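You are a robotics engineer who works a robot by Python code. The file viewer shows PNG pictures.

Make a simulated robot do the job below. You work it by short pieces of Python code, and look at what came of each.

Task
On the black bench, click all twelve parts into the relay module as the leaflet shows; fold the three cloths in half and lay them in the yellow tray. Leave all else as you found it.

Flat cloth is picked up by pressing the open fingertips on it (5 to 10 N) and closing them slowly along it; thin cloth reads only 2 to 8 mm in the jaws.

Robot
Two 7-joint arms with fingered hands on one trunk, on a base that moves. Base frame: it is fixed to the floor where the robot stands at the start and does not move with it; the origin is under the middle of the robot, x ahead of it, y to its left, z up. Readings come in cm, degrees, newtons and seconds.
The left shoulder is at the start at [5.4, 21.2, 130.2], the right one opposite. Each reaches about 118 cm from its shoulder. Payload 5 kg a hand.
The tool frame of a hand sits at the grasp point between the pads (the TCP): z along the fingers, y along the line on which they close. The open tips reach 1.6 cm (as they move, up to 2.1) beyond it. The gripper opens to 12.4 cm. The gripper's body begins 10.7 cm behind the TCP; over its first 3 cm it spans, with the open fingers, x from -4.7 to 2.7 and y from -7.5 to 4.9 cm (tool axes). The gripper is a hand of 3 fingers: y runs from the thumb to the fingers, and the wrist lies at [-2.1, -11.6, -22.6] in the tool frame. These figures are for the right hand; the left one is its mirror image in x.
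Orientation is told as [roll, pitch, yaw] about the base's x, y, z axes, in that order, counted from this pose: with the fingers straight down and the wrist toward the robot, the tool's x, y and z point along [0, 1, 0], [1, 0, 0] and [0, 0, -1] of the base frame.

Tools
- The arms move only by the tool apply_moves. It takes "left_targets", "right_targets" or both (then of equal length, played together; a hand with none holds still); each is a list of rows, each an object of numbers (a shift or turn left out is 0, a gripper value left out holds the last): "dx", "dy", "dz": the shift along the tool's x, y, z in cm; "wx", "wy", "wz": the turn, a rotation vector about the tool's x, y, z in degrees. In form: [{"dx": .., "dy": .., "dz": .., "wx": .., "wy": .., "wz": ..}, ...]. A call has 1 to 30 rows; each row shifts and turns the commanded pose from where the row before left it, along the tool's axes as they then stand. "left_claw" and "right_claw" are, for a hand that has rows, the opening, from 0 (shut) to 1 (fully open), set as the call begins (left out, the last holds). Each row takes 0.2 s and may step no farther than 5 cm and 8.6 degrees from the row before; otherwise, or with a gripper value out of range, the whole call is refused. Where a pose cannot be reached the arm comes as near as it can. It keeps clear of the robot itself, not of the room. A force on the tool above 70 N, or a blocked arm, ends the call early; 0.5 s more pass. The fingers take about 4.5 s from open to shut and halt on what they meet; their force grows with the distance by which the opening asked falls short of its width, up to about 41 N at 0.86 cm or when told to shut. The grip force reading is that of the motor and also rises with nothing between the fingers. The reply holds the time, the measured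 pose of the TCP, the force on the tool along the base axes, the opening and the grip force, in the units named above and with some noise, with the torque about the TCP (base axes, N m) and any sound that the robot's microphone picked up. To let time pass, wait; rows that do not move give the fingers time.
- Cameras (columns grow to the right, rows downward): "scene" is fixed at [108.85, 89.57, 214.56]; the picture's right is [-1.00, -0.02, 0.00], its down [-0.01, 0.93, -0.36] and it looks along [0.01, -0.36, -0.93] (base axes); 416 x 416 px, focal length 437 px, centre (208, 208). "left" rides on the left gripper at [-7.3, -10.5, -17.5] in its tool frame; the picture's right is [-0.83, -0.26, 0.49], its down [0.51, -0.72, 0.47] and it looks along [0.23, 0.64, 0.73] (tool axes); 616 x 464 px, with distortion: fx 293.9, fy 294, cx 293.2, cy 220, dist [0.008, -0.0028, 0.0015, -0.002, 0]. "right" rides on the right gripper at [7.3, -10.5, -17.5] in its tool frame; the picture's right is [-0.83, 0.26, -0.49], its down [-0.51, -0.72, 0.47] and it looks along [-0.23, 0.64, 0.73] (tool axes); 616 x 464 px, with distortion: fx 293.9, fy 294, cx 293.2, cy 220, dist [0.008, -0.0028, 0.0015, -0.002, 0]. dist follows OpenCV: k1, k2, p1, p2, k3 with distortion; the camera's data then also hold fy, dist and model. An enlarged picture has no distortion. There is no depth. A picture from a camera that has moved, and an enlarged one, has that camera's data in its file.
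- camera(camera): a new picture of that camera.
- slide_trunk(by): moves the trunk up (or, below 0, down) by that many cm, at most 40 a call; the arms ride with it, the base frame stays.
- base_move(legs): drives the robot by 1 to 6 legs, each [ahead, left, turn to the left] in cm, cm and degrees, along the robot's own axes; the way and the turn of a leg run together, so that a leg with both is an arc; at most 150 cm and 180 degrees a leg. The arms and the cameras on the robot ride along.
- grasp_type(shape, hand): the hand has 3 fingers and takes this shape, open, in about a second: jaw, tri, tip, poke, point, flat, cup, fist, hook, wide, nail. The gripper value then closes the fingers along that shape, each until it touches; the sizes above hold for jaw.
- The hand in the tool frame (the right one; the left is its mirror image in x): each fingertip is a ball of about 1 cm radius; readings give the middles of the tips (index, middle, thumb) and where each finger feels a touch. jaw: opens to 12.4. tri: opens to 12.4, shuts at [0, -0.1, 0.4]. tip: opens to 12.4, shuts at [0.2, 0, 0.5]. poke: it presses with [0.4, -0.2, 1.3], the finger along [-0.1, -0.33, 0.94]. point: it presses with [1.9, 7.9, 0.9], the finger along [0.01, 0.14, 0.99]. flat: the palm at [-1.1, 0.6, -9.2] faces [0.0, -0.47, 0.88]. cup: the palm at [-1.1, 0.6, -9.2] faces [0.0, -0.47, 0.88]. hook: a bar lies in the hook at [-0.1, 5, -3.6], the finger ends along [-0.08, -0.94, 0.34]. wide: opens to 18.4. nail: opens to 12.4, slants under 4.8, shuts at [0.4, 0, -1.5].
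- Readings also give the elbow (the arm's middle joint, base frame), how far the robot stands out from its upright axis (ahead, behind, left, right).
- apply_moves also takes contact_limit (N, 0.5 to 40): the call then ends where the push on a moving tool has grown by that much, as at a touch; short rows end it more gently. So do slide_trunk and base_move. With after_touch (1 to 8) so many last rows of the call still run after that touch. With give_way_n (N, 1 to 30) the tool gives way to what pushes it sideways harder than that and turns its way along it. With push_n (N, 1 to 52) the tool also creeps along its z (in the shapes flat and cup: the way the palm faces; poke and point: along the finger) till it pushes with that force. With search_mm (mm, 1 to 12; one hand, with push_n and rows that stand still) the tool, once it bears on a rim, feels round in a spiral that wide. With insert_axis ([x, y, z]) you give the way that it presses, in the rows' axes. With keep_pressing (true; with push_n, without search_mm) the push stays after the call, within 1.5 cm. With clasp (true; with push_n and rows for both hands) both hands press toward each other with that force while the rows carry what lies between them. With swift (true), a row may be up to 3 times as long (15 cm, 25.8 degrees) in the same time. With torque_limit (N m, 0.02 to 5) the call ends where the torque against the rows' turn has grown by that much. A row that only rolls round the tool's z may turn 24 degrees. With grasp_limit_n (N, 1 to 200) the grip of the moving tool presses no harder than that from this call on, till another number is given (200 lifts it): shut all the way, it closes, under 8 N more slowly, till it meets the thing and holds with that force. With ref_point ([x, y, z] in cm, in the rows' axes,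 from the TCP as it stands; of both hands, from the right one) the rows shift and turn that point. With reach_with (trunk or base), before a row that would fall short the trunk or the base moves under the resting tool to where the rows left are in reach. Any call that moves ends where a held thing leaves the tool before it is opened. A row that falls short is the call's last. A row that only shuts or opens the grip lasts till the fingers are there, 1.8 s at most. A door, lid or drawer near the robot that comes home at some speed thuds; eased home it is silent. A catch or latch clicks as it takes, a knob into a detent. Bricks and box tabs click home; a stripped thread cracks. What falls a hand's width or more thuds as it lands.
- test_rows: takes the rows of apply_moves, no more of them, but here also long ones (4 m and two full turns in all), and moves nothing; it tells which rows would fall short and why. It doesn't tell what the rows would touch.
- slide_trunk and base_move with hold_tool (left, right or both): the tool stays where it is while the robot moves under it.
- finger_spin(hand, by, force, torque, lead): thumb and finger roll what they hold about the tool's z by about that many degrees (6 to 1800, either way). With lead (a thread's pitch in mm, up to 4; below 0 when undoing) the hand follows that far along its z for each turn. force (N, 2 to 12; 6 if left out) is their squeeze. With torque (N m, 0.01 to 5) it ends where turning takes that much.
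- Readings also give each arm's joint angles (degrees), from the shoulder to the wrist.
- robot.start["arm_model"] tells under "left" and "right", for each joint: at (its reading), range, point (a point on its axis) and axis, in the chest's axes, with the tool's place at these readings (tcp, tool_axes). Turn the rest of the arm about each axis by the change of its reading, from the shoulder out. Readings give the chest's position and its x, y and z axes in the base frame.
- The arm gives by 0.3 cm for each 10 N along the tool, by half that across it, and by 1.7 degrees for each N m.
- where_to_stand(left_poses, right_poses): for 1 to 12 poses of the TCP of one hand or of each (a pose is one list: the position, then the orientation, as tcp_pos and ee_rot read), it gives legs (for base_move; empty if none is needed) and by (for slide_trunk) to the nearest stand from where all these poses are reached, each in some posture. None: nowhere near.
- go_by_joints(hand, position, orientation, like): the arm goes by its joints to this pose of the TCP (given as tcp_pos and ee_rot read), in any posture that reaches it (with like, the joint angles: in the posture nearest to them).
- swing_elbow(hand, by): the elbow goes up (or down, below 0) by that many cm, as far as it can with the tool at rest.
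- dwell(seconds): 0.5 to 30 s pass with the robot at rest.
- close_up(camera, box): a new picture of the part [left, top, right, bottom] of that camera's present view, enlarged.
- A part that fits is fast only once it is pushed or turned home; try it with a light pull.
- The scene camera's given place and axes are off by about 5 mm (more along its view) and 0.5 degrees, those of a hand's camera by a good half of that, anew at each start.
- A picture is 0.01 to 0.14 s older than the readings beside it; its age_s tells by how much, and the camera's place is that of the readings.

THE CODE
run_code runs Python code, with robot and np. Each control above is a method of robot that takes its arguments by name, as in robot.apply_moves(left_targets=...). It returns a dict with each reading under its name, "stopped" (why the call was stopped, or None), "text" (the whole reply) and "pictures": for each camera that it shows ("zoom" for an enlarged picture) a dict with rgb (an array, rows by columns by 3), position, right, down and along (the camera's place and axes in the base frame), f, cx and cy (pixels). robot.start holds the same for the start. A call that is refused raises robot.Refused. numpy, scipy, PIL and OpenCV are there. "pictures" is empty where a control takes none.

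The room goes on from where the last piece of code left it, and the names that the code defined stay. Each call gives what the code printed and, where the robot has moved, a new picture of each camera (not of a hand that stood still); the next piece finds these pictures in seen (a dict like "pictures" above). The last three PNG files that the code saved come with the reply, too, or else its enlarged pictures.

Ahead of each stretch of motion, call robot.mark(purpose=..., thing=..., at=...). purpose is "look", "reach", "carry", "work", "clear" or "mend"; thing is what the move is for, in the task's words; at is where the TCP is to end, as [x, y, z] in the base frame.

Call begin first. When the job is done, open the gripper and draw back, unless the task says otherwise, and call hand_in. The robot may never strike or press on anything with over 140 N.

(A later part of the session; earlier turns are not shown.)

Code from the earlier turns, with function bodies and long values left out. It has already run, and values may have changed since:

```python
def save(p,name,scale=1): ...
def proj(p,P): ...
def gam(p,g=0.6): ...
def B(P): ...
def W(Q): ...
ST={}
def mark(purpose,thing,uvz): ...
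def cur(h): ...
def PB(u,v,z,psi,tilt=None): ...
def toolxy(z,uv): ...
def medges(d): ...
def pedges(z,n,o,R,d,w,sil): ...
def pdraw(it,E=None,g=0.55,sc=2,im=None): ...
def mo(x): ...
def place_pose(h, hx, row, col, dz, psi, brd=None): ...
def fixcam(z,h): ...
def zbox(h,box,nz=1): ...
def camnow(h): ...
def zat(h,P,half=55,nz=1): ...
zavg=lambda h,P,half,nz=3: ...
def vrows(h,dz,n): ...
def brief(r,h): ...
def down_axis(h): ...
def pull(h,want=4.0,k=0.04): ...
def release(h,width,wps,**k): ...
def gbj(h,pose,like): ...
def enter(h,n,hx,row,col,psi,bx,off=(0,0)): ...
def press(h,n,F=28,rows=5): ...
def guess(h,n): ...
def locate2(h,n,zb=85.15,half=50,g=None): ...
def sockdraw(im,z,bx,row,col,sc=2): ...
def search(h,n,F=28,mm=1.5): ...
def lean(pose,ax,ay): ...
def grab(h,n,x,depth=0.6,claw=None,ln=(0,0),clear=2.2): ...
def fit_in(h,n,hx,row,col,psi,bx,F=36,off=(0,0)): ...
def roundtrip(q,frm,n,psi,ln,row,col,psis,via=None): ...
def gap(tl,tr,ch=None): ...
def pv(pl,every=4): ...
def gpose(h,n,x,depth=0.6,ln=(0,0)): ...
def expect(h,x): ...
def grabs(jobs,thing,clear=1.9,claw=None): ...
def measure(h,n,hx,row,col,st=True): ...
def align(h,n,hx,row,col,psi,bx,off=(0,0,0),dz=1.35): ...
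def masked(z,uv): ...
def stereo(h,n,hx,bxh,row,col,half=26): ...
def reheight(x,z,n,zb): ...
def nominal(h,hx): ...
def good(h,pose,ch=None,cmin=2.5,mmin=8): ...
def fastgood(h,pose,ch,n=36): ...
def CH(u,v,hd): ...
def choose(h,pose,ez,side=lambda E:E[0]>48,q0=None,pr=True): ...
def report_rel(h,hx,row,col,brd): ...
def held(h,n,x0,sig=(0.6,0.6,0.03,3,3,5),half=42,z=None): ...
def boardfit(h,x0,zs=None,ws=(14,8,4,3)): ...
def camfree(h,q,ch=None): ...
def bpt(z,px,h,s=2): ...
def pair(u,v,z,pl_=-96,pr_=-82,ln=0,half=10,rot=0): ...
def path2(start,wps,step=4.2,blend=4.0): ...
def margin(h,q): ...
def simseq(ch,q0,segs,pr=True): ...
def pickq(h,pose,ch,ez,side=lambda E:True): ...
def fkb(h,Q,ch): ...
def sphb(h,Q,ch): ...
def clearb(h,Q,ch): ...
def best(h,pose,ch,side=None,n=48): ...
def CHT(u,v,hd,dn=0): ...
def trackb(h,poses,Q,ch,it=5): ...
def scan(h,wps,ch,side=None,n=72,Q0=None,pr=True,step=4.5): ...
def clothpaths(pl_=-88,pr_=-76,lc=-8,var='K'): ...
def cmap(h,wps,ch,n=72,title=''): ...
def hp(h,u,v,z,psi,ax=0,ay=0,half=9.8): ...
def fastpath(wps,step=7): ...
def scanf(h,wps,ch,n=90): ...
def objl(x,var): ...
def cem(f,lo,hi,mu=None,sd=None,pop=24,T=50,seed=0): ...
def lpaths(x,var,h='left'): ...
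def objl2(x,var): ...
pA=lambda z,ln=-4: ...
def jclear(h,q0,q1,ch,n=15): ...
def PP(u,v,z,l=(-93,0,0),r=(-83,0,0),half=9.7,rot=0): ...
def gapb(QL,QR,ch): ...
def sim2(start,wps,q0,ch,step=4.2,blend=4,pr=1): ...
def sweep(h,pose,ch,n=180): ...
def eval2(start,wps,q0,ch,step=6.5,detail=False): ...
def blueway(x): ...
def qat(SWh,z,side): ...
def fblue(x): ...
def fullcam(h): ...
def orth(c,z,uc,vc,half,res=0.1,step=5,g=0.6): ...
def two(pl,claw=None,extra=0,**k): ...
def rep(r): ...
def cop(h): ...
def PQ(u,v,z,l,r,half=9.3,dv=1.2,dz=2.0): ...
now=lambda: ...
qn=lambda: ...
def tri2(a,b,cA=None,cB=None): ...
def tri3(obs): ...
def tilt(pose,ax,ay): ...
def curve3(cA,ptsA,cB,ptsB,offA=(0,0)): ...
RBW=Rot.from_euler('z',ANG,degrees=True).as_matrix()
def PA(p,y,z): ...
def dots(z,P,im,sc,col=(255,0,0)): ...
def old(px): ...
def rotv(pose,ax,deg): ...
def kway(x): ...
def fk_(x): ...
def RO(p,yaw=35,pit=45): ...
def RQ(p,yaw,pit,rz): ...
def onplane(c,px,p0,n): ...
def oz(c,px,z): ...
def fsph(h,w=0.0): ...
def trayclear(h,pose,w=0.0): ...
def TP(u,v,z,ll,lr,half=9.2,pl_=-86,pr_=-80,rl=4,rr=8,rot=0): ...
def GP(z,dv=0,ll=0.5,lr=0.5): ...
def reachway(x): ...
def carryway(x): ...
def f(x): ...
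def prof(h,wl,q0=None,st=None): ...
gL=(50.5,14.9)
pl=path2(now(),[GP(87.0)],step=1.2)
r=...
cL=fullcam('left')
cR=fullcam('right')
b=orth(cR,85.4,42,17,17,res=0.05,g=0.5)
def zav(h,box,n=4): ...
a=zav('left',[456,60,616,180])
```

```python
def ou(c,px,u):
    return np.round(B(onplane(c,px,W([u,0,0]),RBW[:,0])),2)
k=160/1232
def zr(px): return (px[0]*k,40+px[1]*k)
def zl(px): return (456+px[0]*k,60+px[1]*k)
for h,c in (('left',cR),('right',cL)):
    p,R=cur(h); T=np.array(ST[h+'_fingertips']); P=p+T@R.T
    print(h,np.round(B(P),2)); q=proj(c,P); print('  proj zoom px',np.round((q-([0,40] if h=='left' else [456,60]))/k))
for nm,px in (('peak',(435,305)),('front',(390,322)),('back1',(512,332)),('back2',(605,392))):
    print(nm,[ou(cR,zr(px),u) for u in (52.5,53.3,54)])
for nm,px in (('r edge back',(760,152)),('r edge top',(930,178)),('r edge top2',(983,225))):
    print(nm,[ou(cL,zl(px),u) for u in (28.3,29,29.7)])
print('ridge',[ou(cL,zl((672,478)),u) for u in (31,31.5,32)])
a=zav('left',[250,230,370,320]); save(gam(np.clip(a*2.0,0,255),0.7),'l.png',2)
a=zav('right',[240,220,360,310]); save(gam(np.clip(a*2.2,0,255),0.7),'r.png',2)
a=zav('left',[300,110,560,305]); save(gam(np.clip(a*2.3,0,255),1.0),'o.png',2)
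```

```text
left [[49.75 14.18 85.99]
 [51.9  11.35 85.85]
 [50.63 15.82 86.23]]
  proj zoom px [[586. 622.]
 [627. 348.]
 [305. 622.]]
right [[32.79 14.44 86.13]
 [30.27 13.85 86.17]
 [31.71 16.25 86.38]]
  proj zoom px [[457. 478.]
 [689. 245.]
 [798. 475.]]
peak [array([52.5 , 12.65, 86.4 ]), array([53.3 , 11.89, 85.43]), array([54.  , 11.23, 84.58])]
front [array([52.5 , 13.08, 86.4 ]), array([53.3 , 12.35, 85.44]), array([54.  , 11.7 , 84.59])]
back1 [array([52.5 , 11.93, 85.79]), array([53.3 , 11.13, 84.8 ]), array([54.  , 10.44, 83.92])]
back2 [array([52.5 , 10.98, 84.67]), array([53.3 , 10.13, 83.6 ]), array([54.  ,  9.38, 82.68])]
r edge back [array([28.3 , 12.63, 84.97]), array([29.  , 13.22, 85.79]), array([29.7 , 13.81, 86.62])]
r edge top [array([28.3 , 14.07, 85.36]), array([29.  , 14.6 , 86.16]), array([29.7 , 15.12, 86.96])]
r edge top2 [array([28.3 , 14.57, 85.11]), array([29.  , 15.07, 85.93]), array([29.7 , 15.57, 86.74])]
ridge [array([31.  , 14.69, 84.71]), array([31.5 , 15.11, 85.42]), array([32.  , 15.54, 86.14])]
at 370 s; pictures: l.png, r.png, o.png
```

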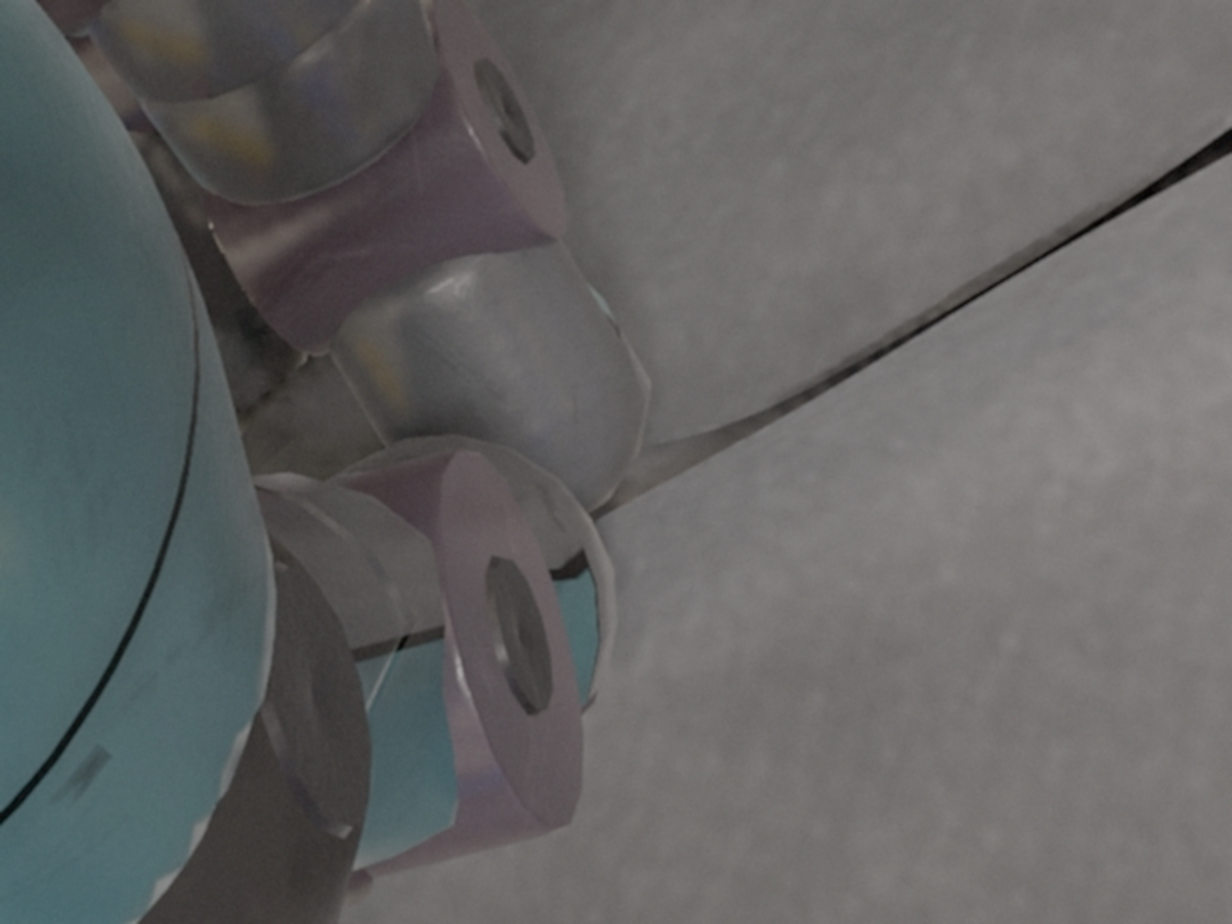

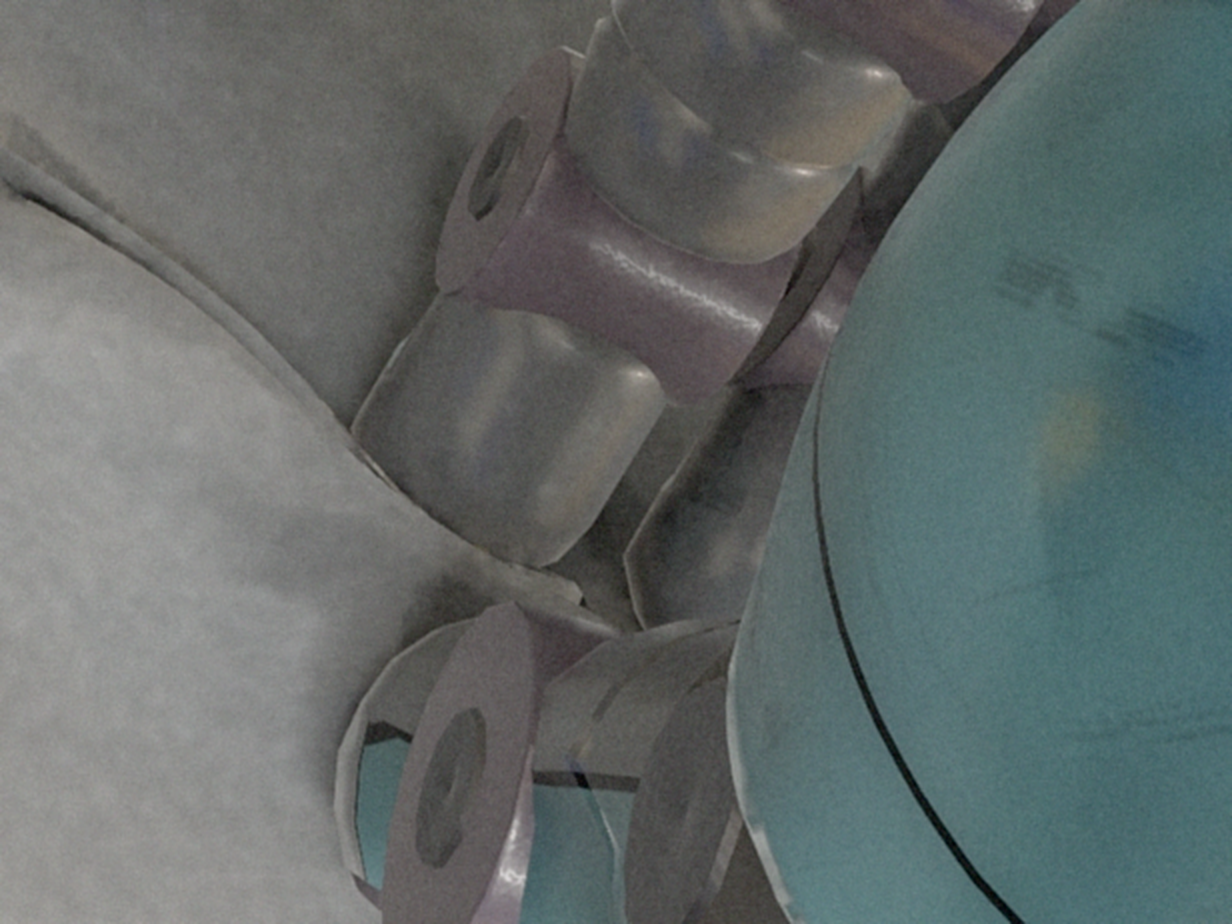

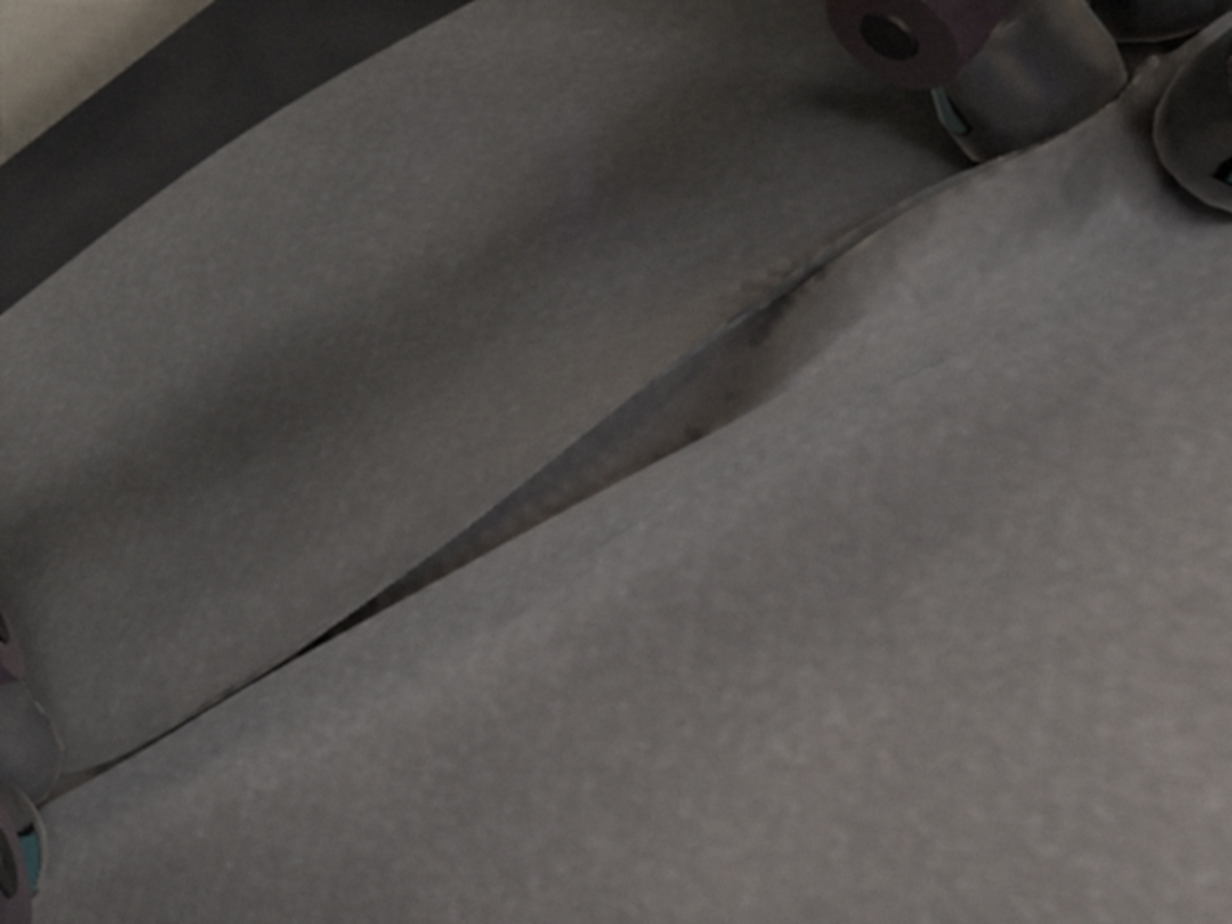

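```python
mark('mend','grey cloth',(gL[0],gL[1],86.2))
r=robot.apply_moves(left_targets=[{}]*3,right_targets=[{}]*3,push_n=7); rep(r); print(cop('left'),cop('right'))
r=robot.apply_moves(left_targets=[{}]*9,right_targets=[{}]*9,left_claw=7.6/12.4,right_claw=7.6/12.4,push_n=7,grasp_limit_n=35); rep(r)
print(cop('left'),cop('right'))
def both(name='o.png',uc=42,vc=17,half=17,zl=85.25,zr=85.4):
    global cL,cR
    cL=fullcam('left'); cR=fullcam('right')
    a=orth(cL,zl,uc,vc,half,res=0.05); b=orth(cR,zr,uc,vc,half,res=0.05,g=0.5); save(np.concatenate([np.array(a),np.array(b)],1),name)
both()
save(gam(cL['rgb'],0.5),'l.png',2); save(gam(cR['rgb'],0.45),'r.png',2)
```

```text
t 371.2 stopped None []
  left  [50.58 14.83 86.27] F [0.8, 0.1, 9.3] T [-0.14, -0.06, 0.06] w 1.26 g 0.3 el [ 53.  70. 104.] [ 49   4 -43  71  33 -64  -4] (6.0, 'wrist', 'shelf')
        tips [[-0.81, 0.45, 0.33], [1.65, 2.86, 0.39], [0.1, -1.18, 0.29]] touch [None, None, [-0.42, -1.2, 1.32]]
  right [31.75 15.16 86.59] F [1.0, -1.4, 8.7] T [-0.01, 0.03, 0.0] w 0.93 g 0.6 el [-15.  31. 113.] [ 48  50 -62 107  21 -83  86] (4.3, 'wrist', 'shelf')
        tips [[0.82, 0.87, 0.41], [-1.63, 1.17, 0.48], [0.03, -1.63, 0.19]] touch [None, None, [0.53, -1.97, 1.55]]
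[-1.05 -0.18  9.89] [-0.21 -1.12  8.69]
t 374.2 stopped None []
  left  [50.61 14.83 86.23] F [0.4, -1.2, 7.2] T [-0.15, -0.05, 0.07] w 2.78 g 0.6 el [ 53.  70. 104.] [ 49   4 -43  71  33 -64  -4] (6.0, 'wrist', 'shelf')
        tips [[-0.73, 2.13, 0.42], [1.58, 2.02, 0.38], [-0.08, -2.2, 0.2]] touch [[-1.29, 2.09, 1.6], None, [-0.46, -2.57, 1.53]]
  right [31.72 15.04 86.59] F [0.6, -2.1, 7.4] T [0.02, 0.04, -0.02] w 8.03 g 0.2 el [-15.  31. 113.] [ 48  50 -62 107  21 -83  86] (4.2, 'wrist', 'shelf')
        tips [[0.8, 4.99, 0.52], [-1.54, 4.8, 0.47], [-0.01, -5.3, 0.33]] touch [[1.32, 5.37, 1.58], [-1.02, 4.71, 1.65], None]
[-1.34 -0.36  7.8 ] [-0.04 -1.82  7.39]
at 374 s; pictures: scene, right, left, o.png, l.png, r.png
```

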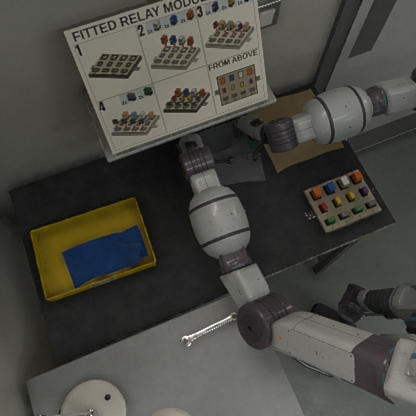

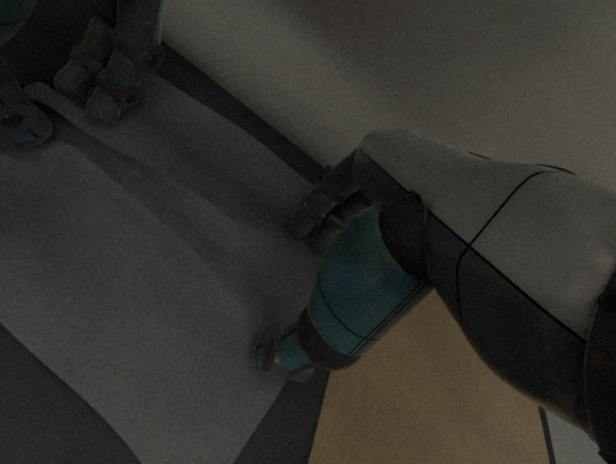

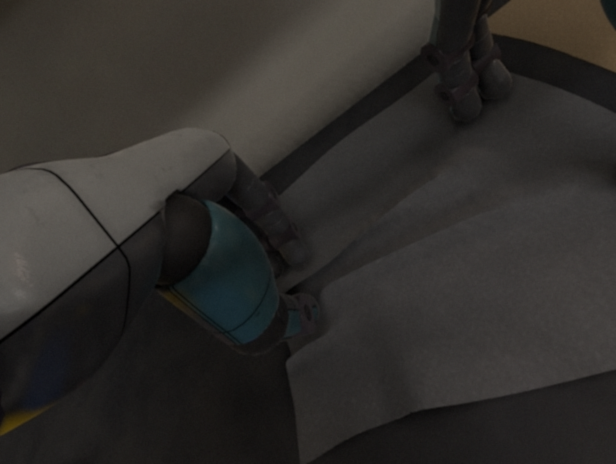

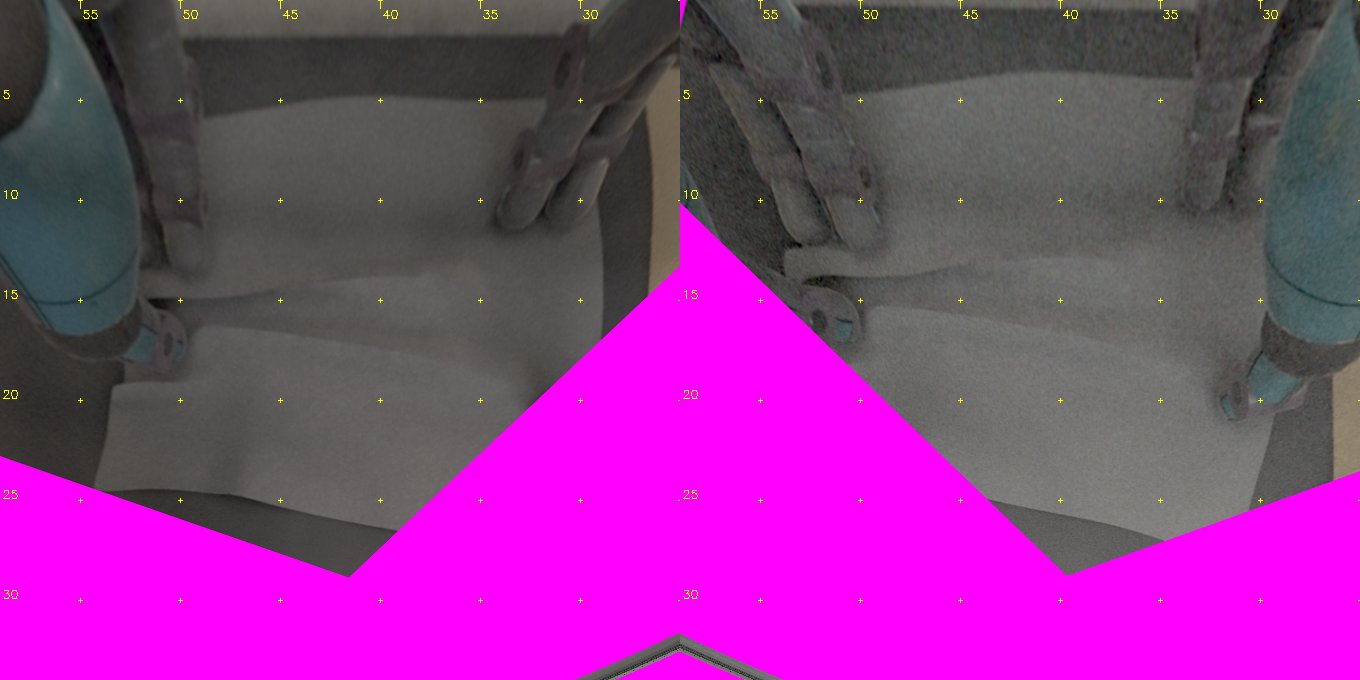

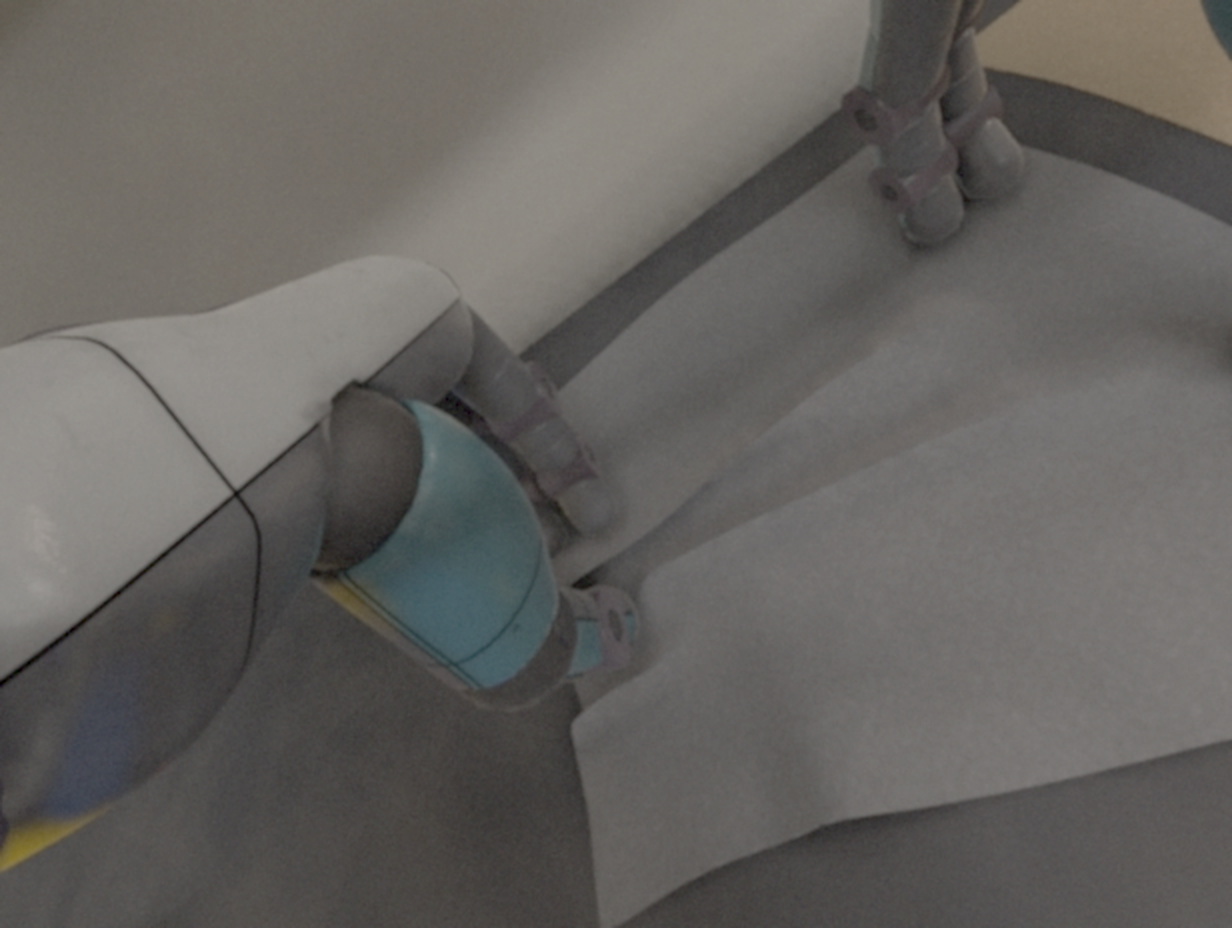

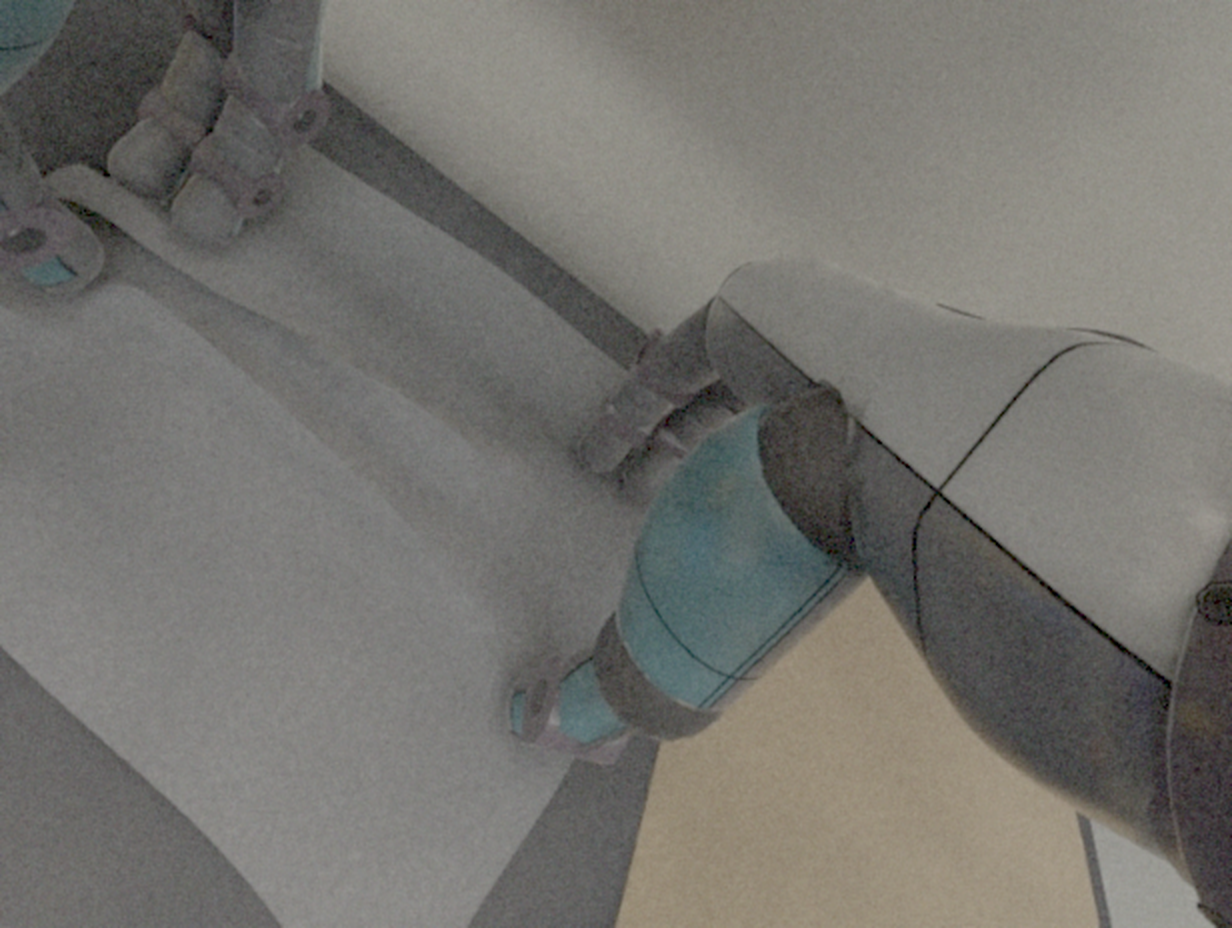

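```python
print(r['text'])
a=zav('right',[0,40,160,160]); save(gam(np.clip(a*2.2,0,255),0.7),'r.png',2)
a=zav('left',[230,220,430,370]); save(gam(np.clip(a*2.0,0,255),0.8),'l.png',2)
```

```text
time: 374.2
left_tcp_pos: [113.54, 25.75, 86.23]
left_ee_rot: [0.2, 0.0, -71.7]
left_ft_force: [0.4, -1.2, 7.2]
left_mean force: [-0.39, -0.38, 5.05]
left_ft_torque: [-0.15, -0.05, 0.07]
left_width: 2.78
left_grip_force: 0.6
left_shape: jaw
left_fingertips: [[-0.73, 2.13, 0.42], [1.58, 2.02, 0.38], [-0.08, -2.2, 0.2]]
left_touch: [[-1.29, 2.09, 1.6], -, [-0.46, -2.57, 1.53]]
left_joint angles: [49.1, 4.3, -43.3, 70.9, 32.8, -63.5, -4.1]
left_elbow: [93.79, 77.39, 103.79]
right_tcp_pos: [96.1, 18.5, 86.59]
right_ee_rot: [0.0, -0.3, -61.0]
right_ft_force: [0.6, -2.1, 7.4]
right_mean force: [1.02, -1.56, 5.86]
right_ft_torque: [0.02, 0.04, -0.02]
right_width: 8.03
right_grip_force: 0.2
right_shape: jaw
right_fingertips: [[0.8, 4.99, 0.52], [-1.54, 4.8, 0.47], [-0.01, -5.3, 0.33]]
right_touch: [[1.32, 5.37, 1.58], [-1.02, 4.71, 1.65], -]
right_joint angles: [47.6, 49.6, -61.9, 106.8, 20.6, -82.8, 85.8]
right_elbow: [46.61, 14.49, 113.43]
left joints allow a turn about the tool's z of: [70.0, -50.0]
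right joints allow a turn about the tool's z of: [90.0, -240.0]
trunk travel left (down, up): [-56.1, 0.2]
robot x, y, heading: [53.14, 74.57, -28.5]
stands out: [84.0, 26.0, 31.0, 65.0]
chest position: [51.46, 75.24, 138.02]
chest axes: [[0.8692, -0.4787, -0.1243], [0.4824, 0.876, -0.0001], [0.1089, -0.0599, 0.9922]]
at 374 s; pictures: r.png, l.png
```

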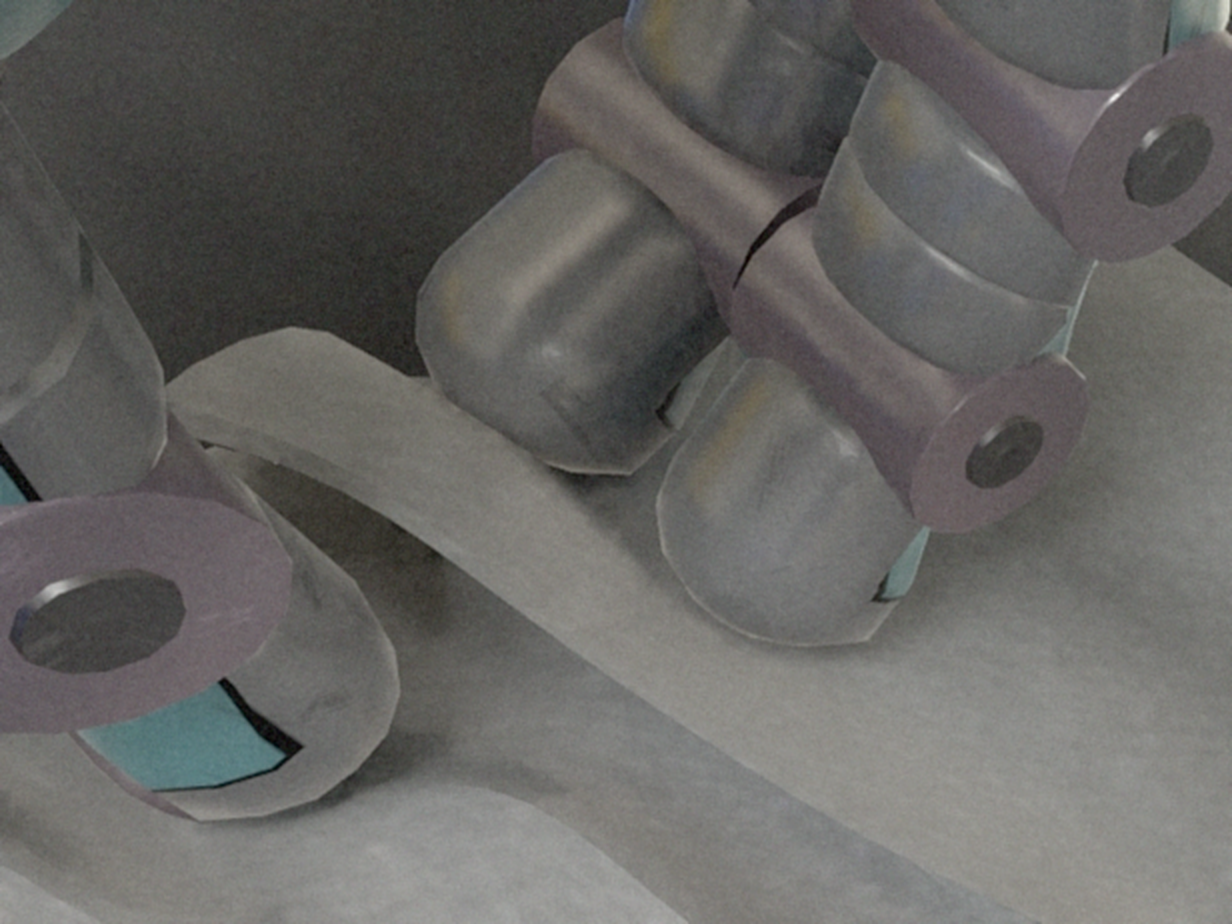

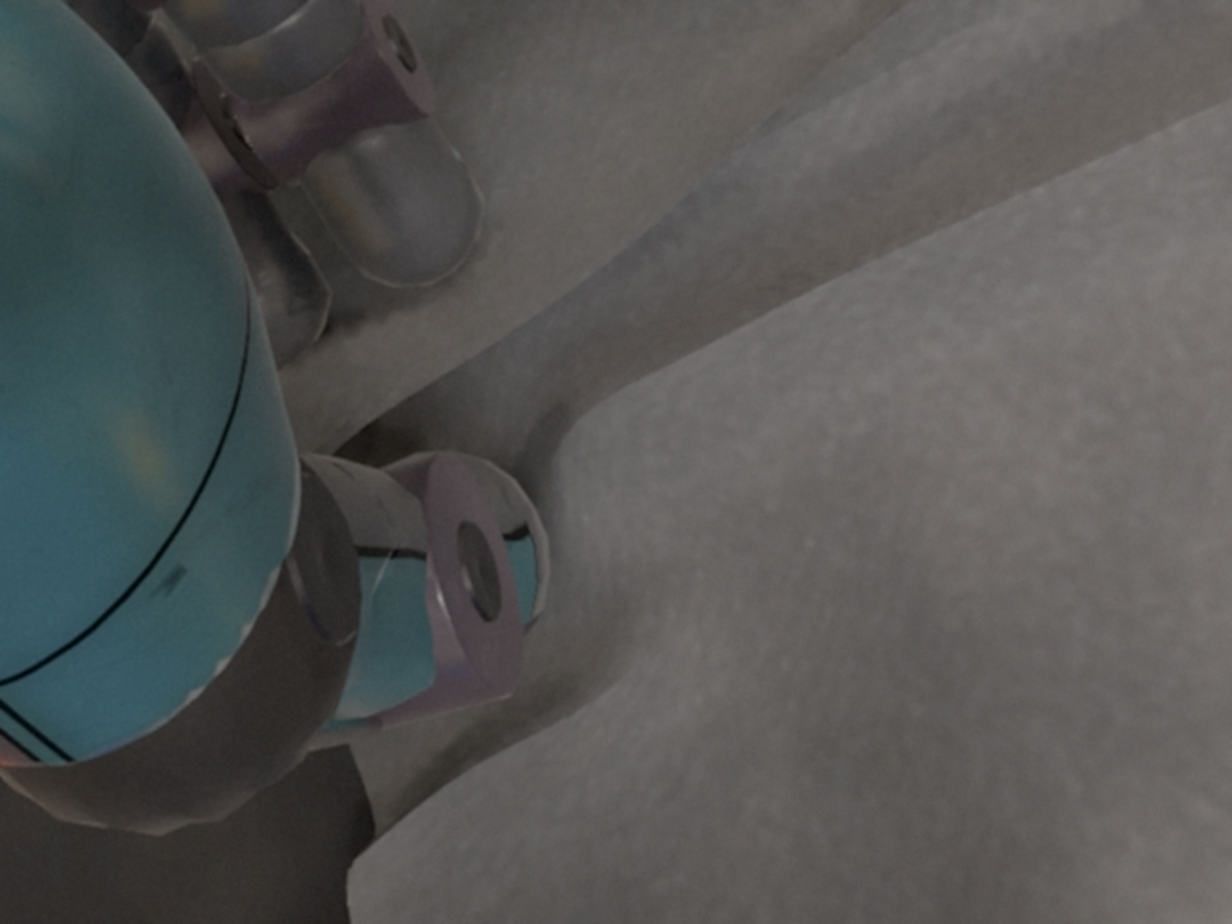

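```python
r=robot.apply_moves(left_targets=[{}]*7,left_claw=7.5/12.4,push_n=7); rep(r)
print(cop('left'),cop('right'))
both()
save(gam(cL['rgb'],0.5),'l.png',2); save(gam(cR['rgb'],0.45),'r.png',2)
```

```text
t 376.7 stopped stopped in row 7 (left hand): the held thing left the tool; the commanded pose is now the measured one []
  left  [50.58 14.59 86.26] F [-1.1, 1.1, 1.7] T [-0.13, -0.15, 0.1] w 7.07 g 0.1 el [ 53.  70. 104.] [ 49   4 -43  71  33 -63  -4] (6.1, 'wrist', 'shelf')
        tips [[-0.84, 4.93, 0.55], [1.61, 4.23, 0.52], [-0.07, -4.93, 0.31]] touch [None, None, [-0.51, -5.52, 1.5]]
  right [31.73 15.02 86.62] F [-0.6, 0.4, 0.9] T [0.0, -0.05, 0.03] w 7.52 g 0.1 el [-15.  31. 113.] [ 48  50 -62 107  21 -83  86] (4.2, 'wrist', 'shelf')
        tips [[0.77, 4.78, 0.51], [-1.52, 4.66, 0.52], [0.03, -4.67, 0.38]] touch [None, None, [0.48, -5.34, 1.59]]
[0.32 1.04 2.3 ] [ 7.08 -3.5   0.9 ]
at 377 s; pictures: scene, right, left, o.png, l.png, r.png
```

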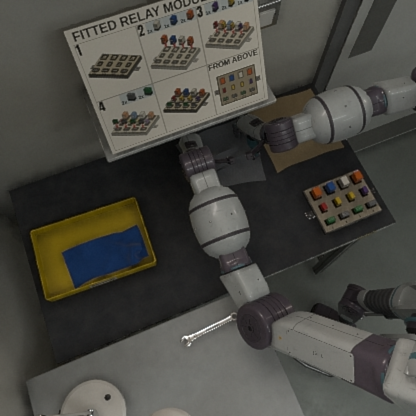

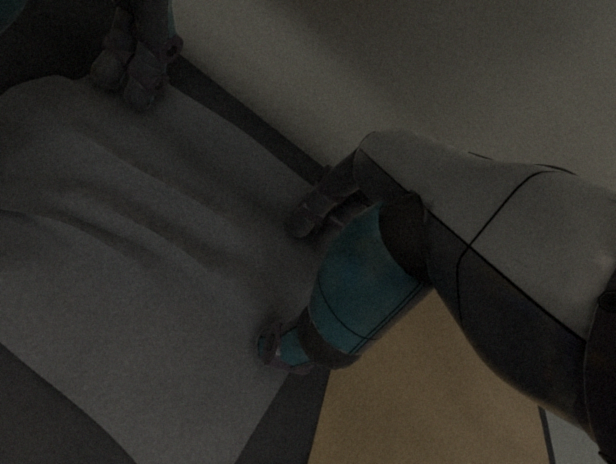

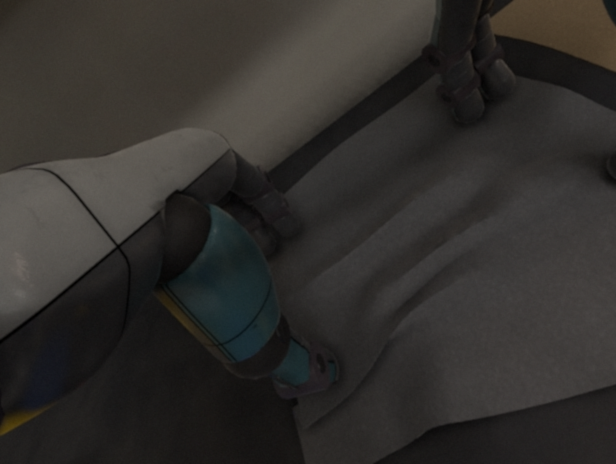

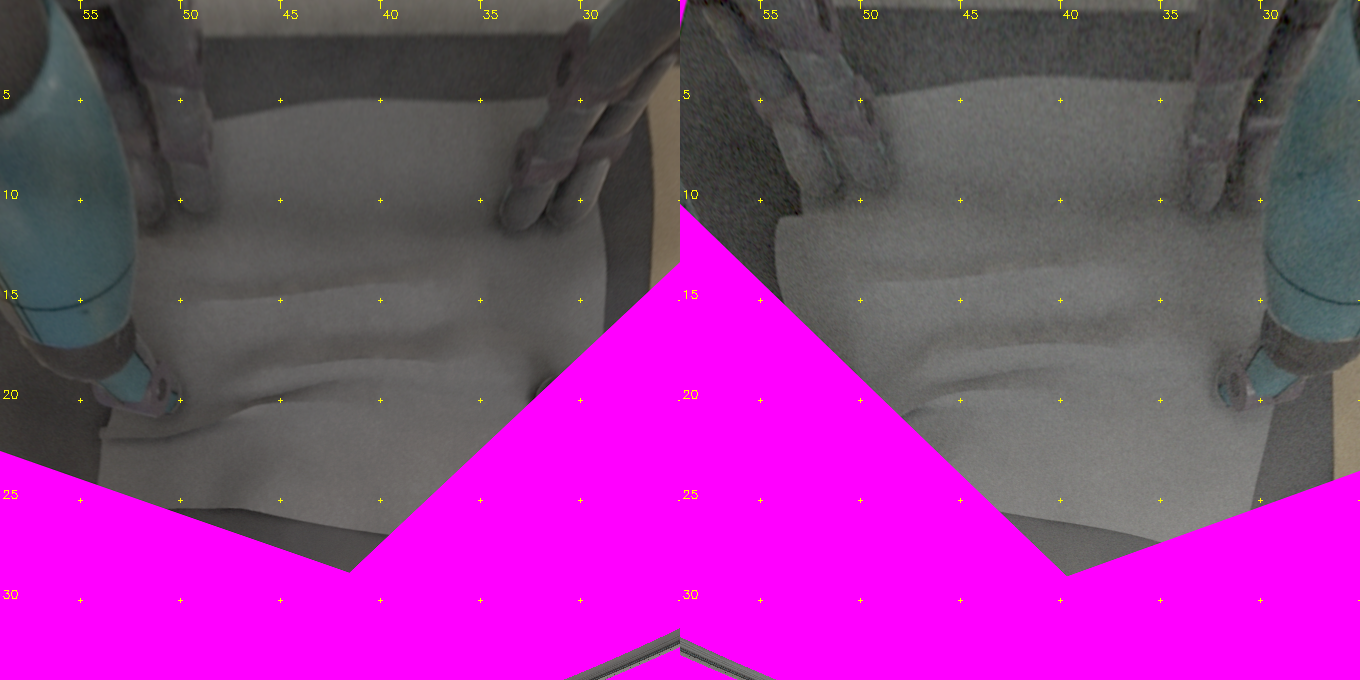

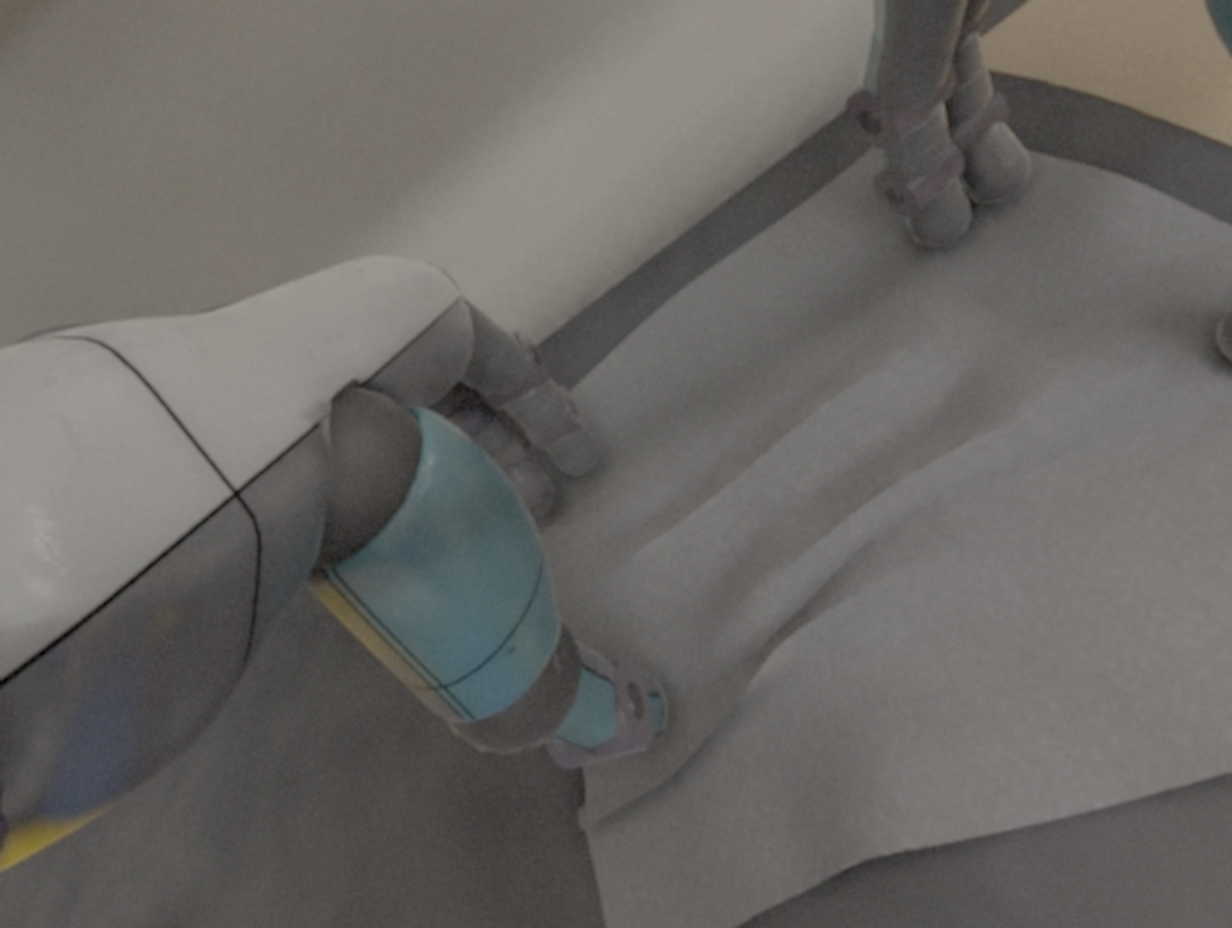

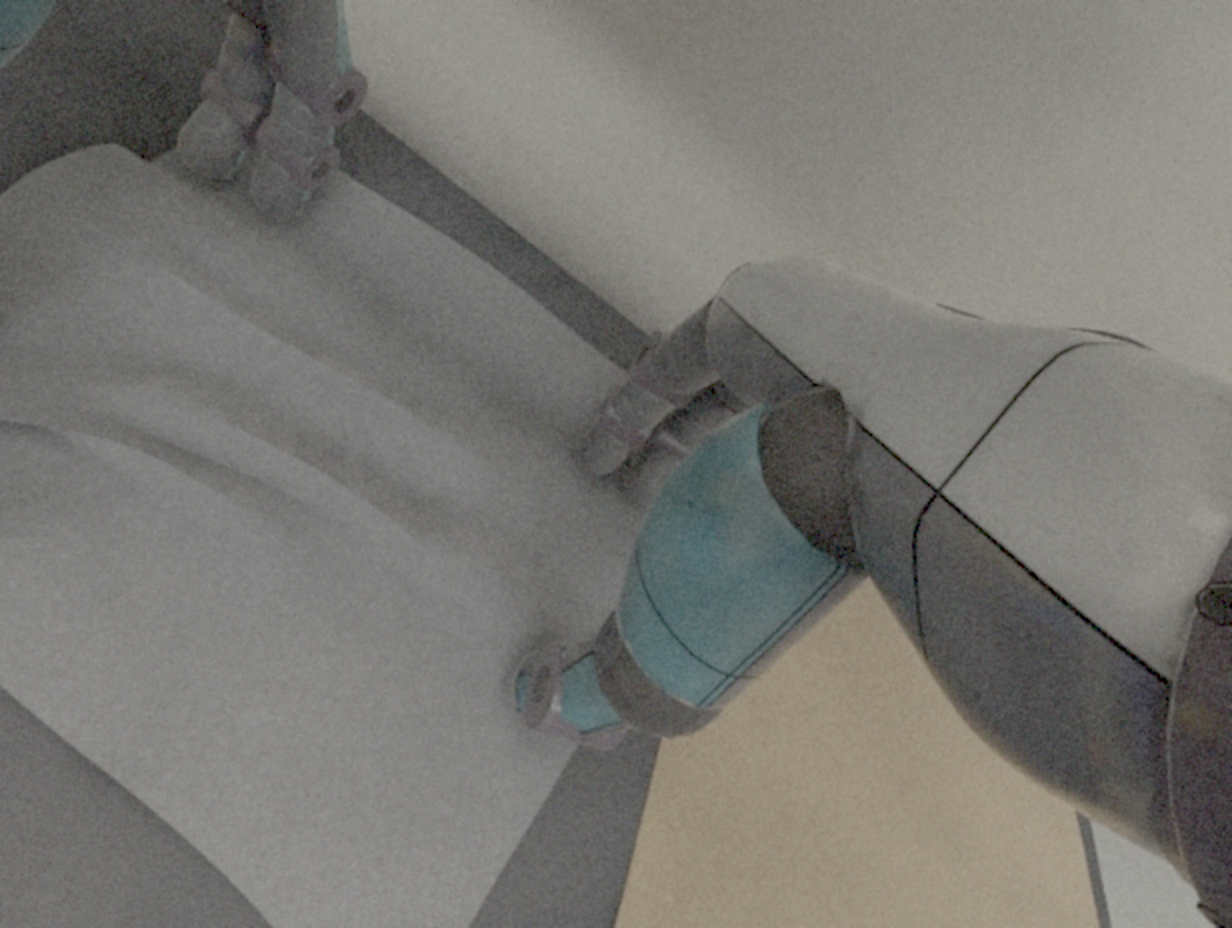

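```python
def pr2(r):
    for l in r['text'].split('\n'):
        if 'mean force' in l: print('   ',l)
A1={'left':lean(PB(50.7,14.9,87.3,-95),0.5,0),'right':lean(PB(31.6,15.3,87.3,-84),-0.1,0)}
A2={'left':lean(PB(51.0,16.3,88.0,-95),0.5,0),'right':lean(PB(31.2,16.0,87.1,-84),-0.1,0)}
r=two(path2(now(),[A1],step=1.5))
r=two(path2(now(),[A2],step=0.7),claw=4.9,extra=1)
F0={h:(np.array(ST[h+'_ft_force']),np.array(ST[h+'_ft_torque'])) for h in ('left','right')}
r=robot.apply_moves(right_targets=[{}]*4,push_n=7); rep(r); pr2(r); print(cop('right'))
both()
```

```text
t 378.0 stopped None []
  left  [50.71 15.04 87.19] F [-0.6, 0.4, -0.8] T [-0.13, -0.1, 0.06] w 7.41 g 0.1 el [ 53.  70. 104.] [ 49   5 -43  72  33 -65  -4] (5.4, 'wrist', 'shelf')
        tips [[-0.83, 4.75, 0.48], [1.58, 4.7, 0.3], [0.04, -4.87, 0.36]] touch None
  right [31.63 15.37 87.28] F [0.1, 0.0, -0.4] T [0.0, -0.01, 0.0] w 7.55 g 0.0 el [-16.  31. 114.] [ 48  50 -62 108  21 -84  86] (3.8, 'wrist', 'shelf')
        tips [[0.94, 4.82, 0.54], [-1.63, 4.81, 0.49], [0.0, -4.91, 0.27]] touch None
t 379.5 stopped None []
  left  [50.98 16.24 87.98] F [-0.6, 0.2, -0.8] T [-0.09, -0.11, 0.07] w 4.8 g 0.0 el [ 54.  71. 104.] [ 49   6 -43  75  33 -67  -3] (5.2, 'wrist', 'shelf')
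        tips [[-0.9, 3.28, 0.46], [1.55, 3.4, 0.49], [0.0, -3.47, 0.33]] touch None
  right [31.2  15.95 87.1 ] F [0.4, -0.2, -0.1] T [0.04, 0.06, -0.01] w 4.8 g 0.1 el [-16.  31. 114.] [ 47  50 -62 109  21 -84  86] (4.3, 'wrist', 'shelf')
        tips [[0.86, 3.41, 0.58], [-1.59, 3.4, 0.54], [-0.03, -3.54, 0.44]] touch None
t 380.9 stopped None []
  left  [50.91 16.33 87.93] F [-0.5, 0.2, -0.7] T [-0.09, -0.1, 0.06] w 4.78 g 0.1 el [ 54.  71. 104.] [ 49   6 -43  75  33 -67  -3] (5.4, 'wrist', 'shelf')
        tips [[-0.88, 3.34, 0.46], [1.55, 3.4, 0.49], [-0.07, -3.6, 0.35]] touch None
  right [31.24 15.94 86.63] F [-0.8, -1.1, 9.1] T [0.15, 0.05, -0.03] w 4.93 g 0.2 el [-16.  31. 113.] [ 47  50 -61 108  20 -83  86] (4.6, 'wrist', 'shelf')
        tips [[0.86, 3.41, 0.58], [-1.45, 3.38, 0.48], [0.03, -3.48, 0.28]] touch [[1.41, 3.63, 1.65], None, [0.48, -4.04, 1.64]]
    left_mean force: [-0.6, 0.28, -0.71]
    right_mean force: [-0.13, -0.67, 5.15]
[ 0.91 -1.03  9.2 ]
at 381 s; pictures: scene, right, left, o.png
```

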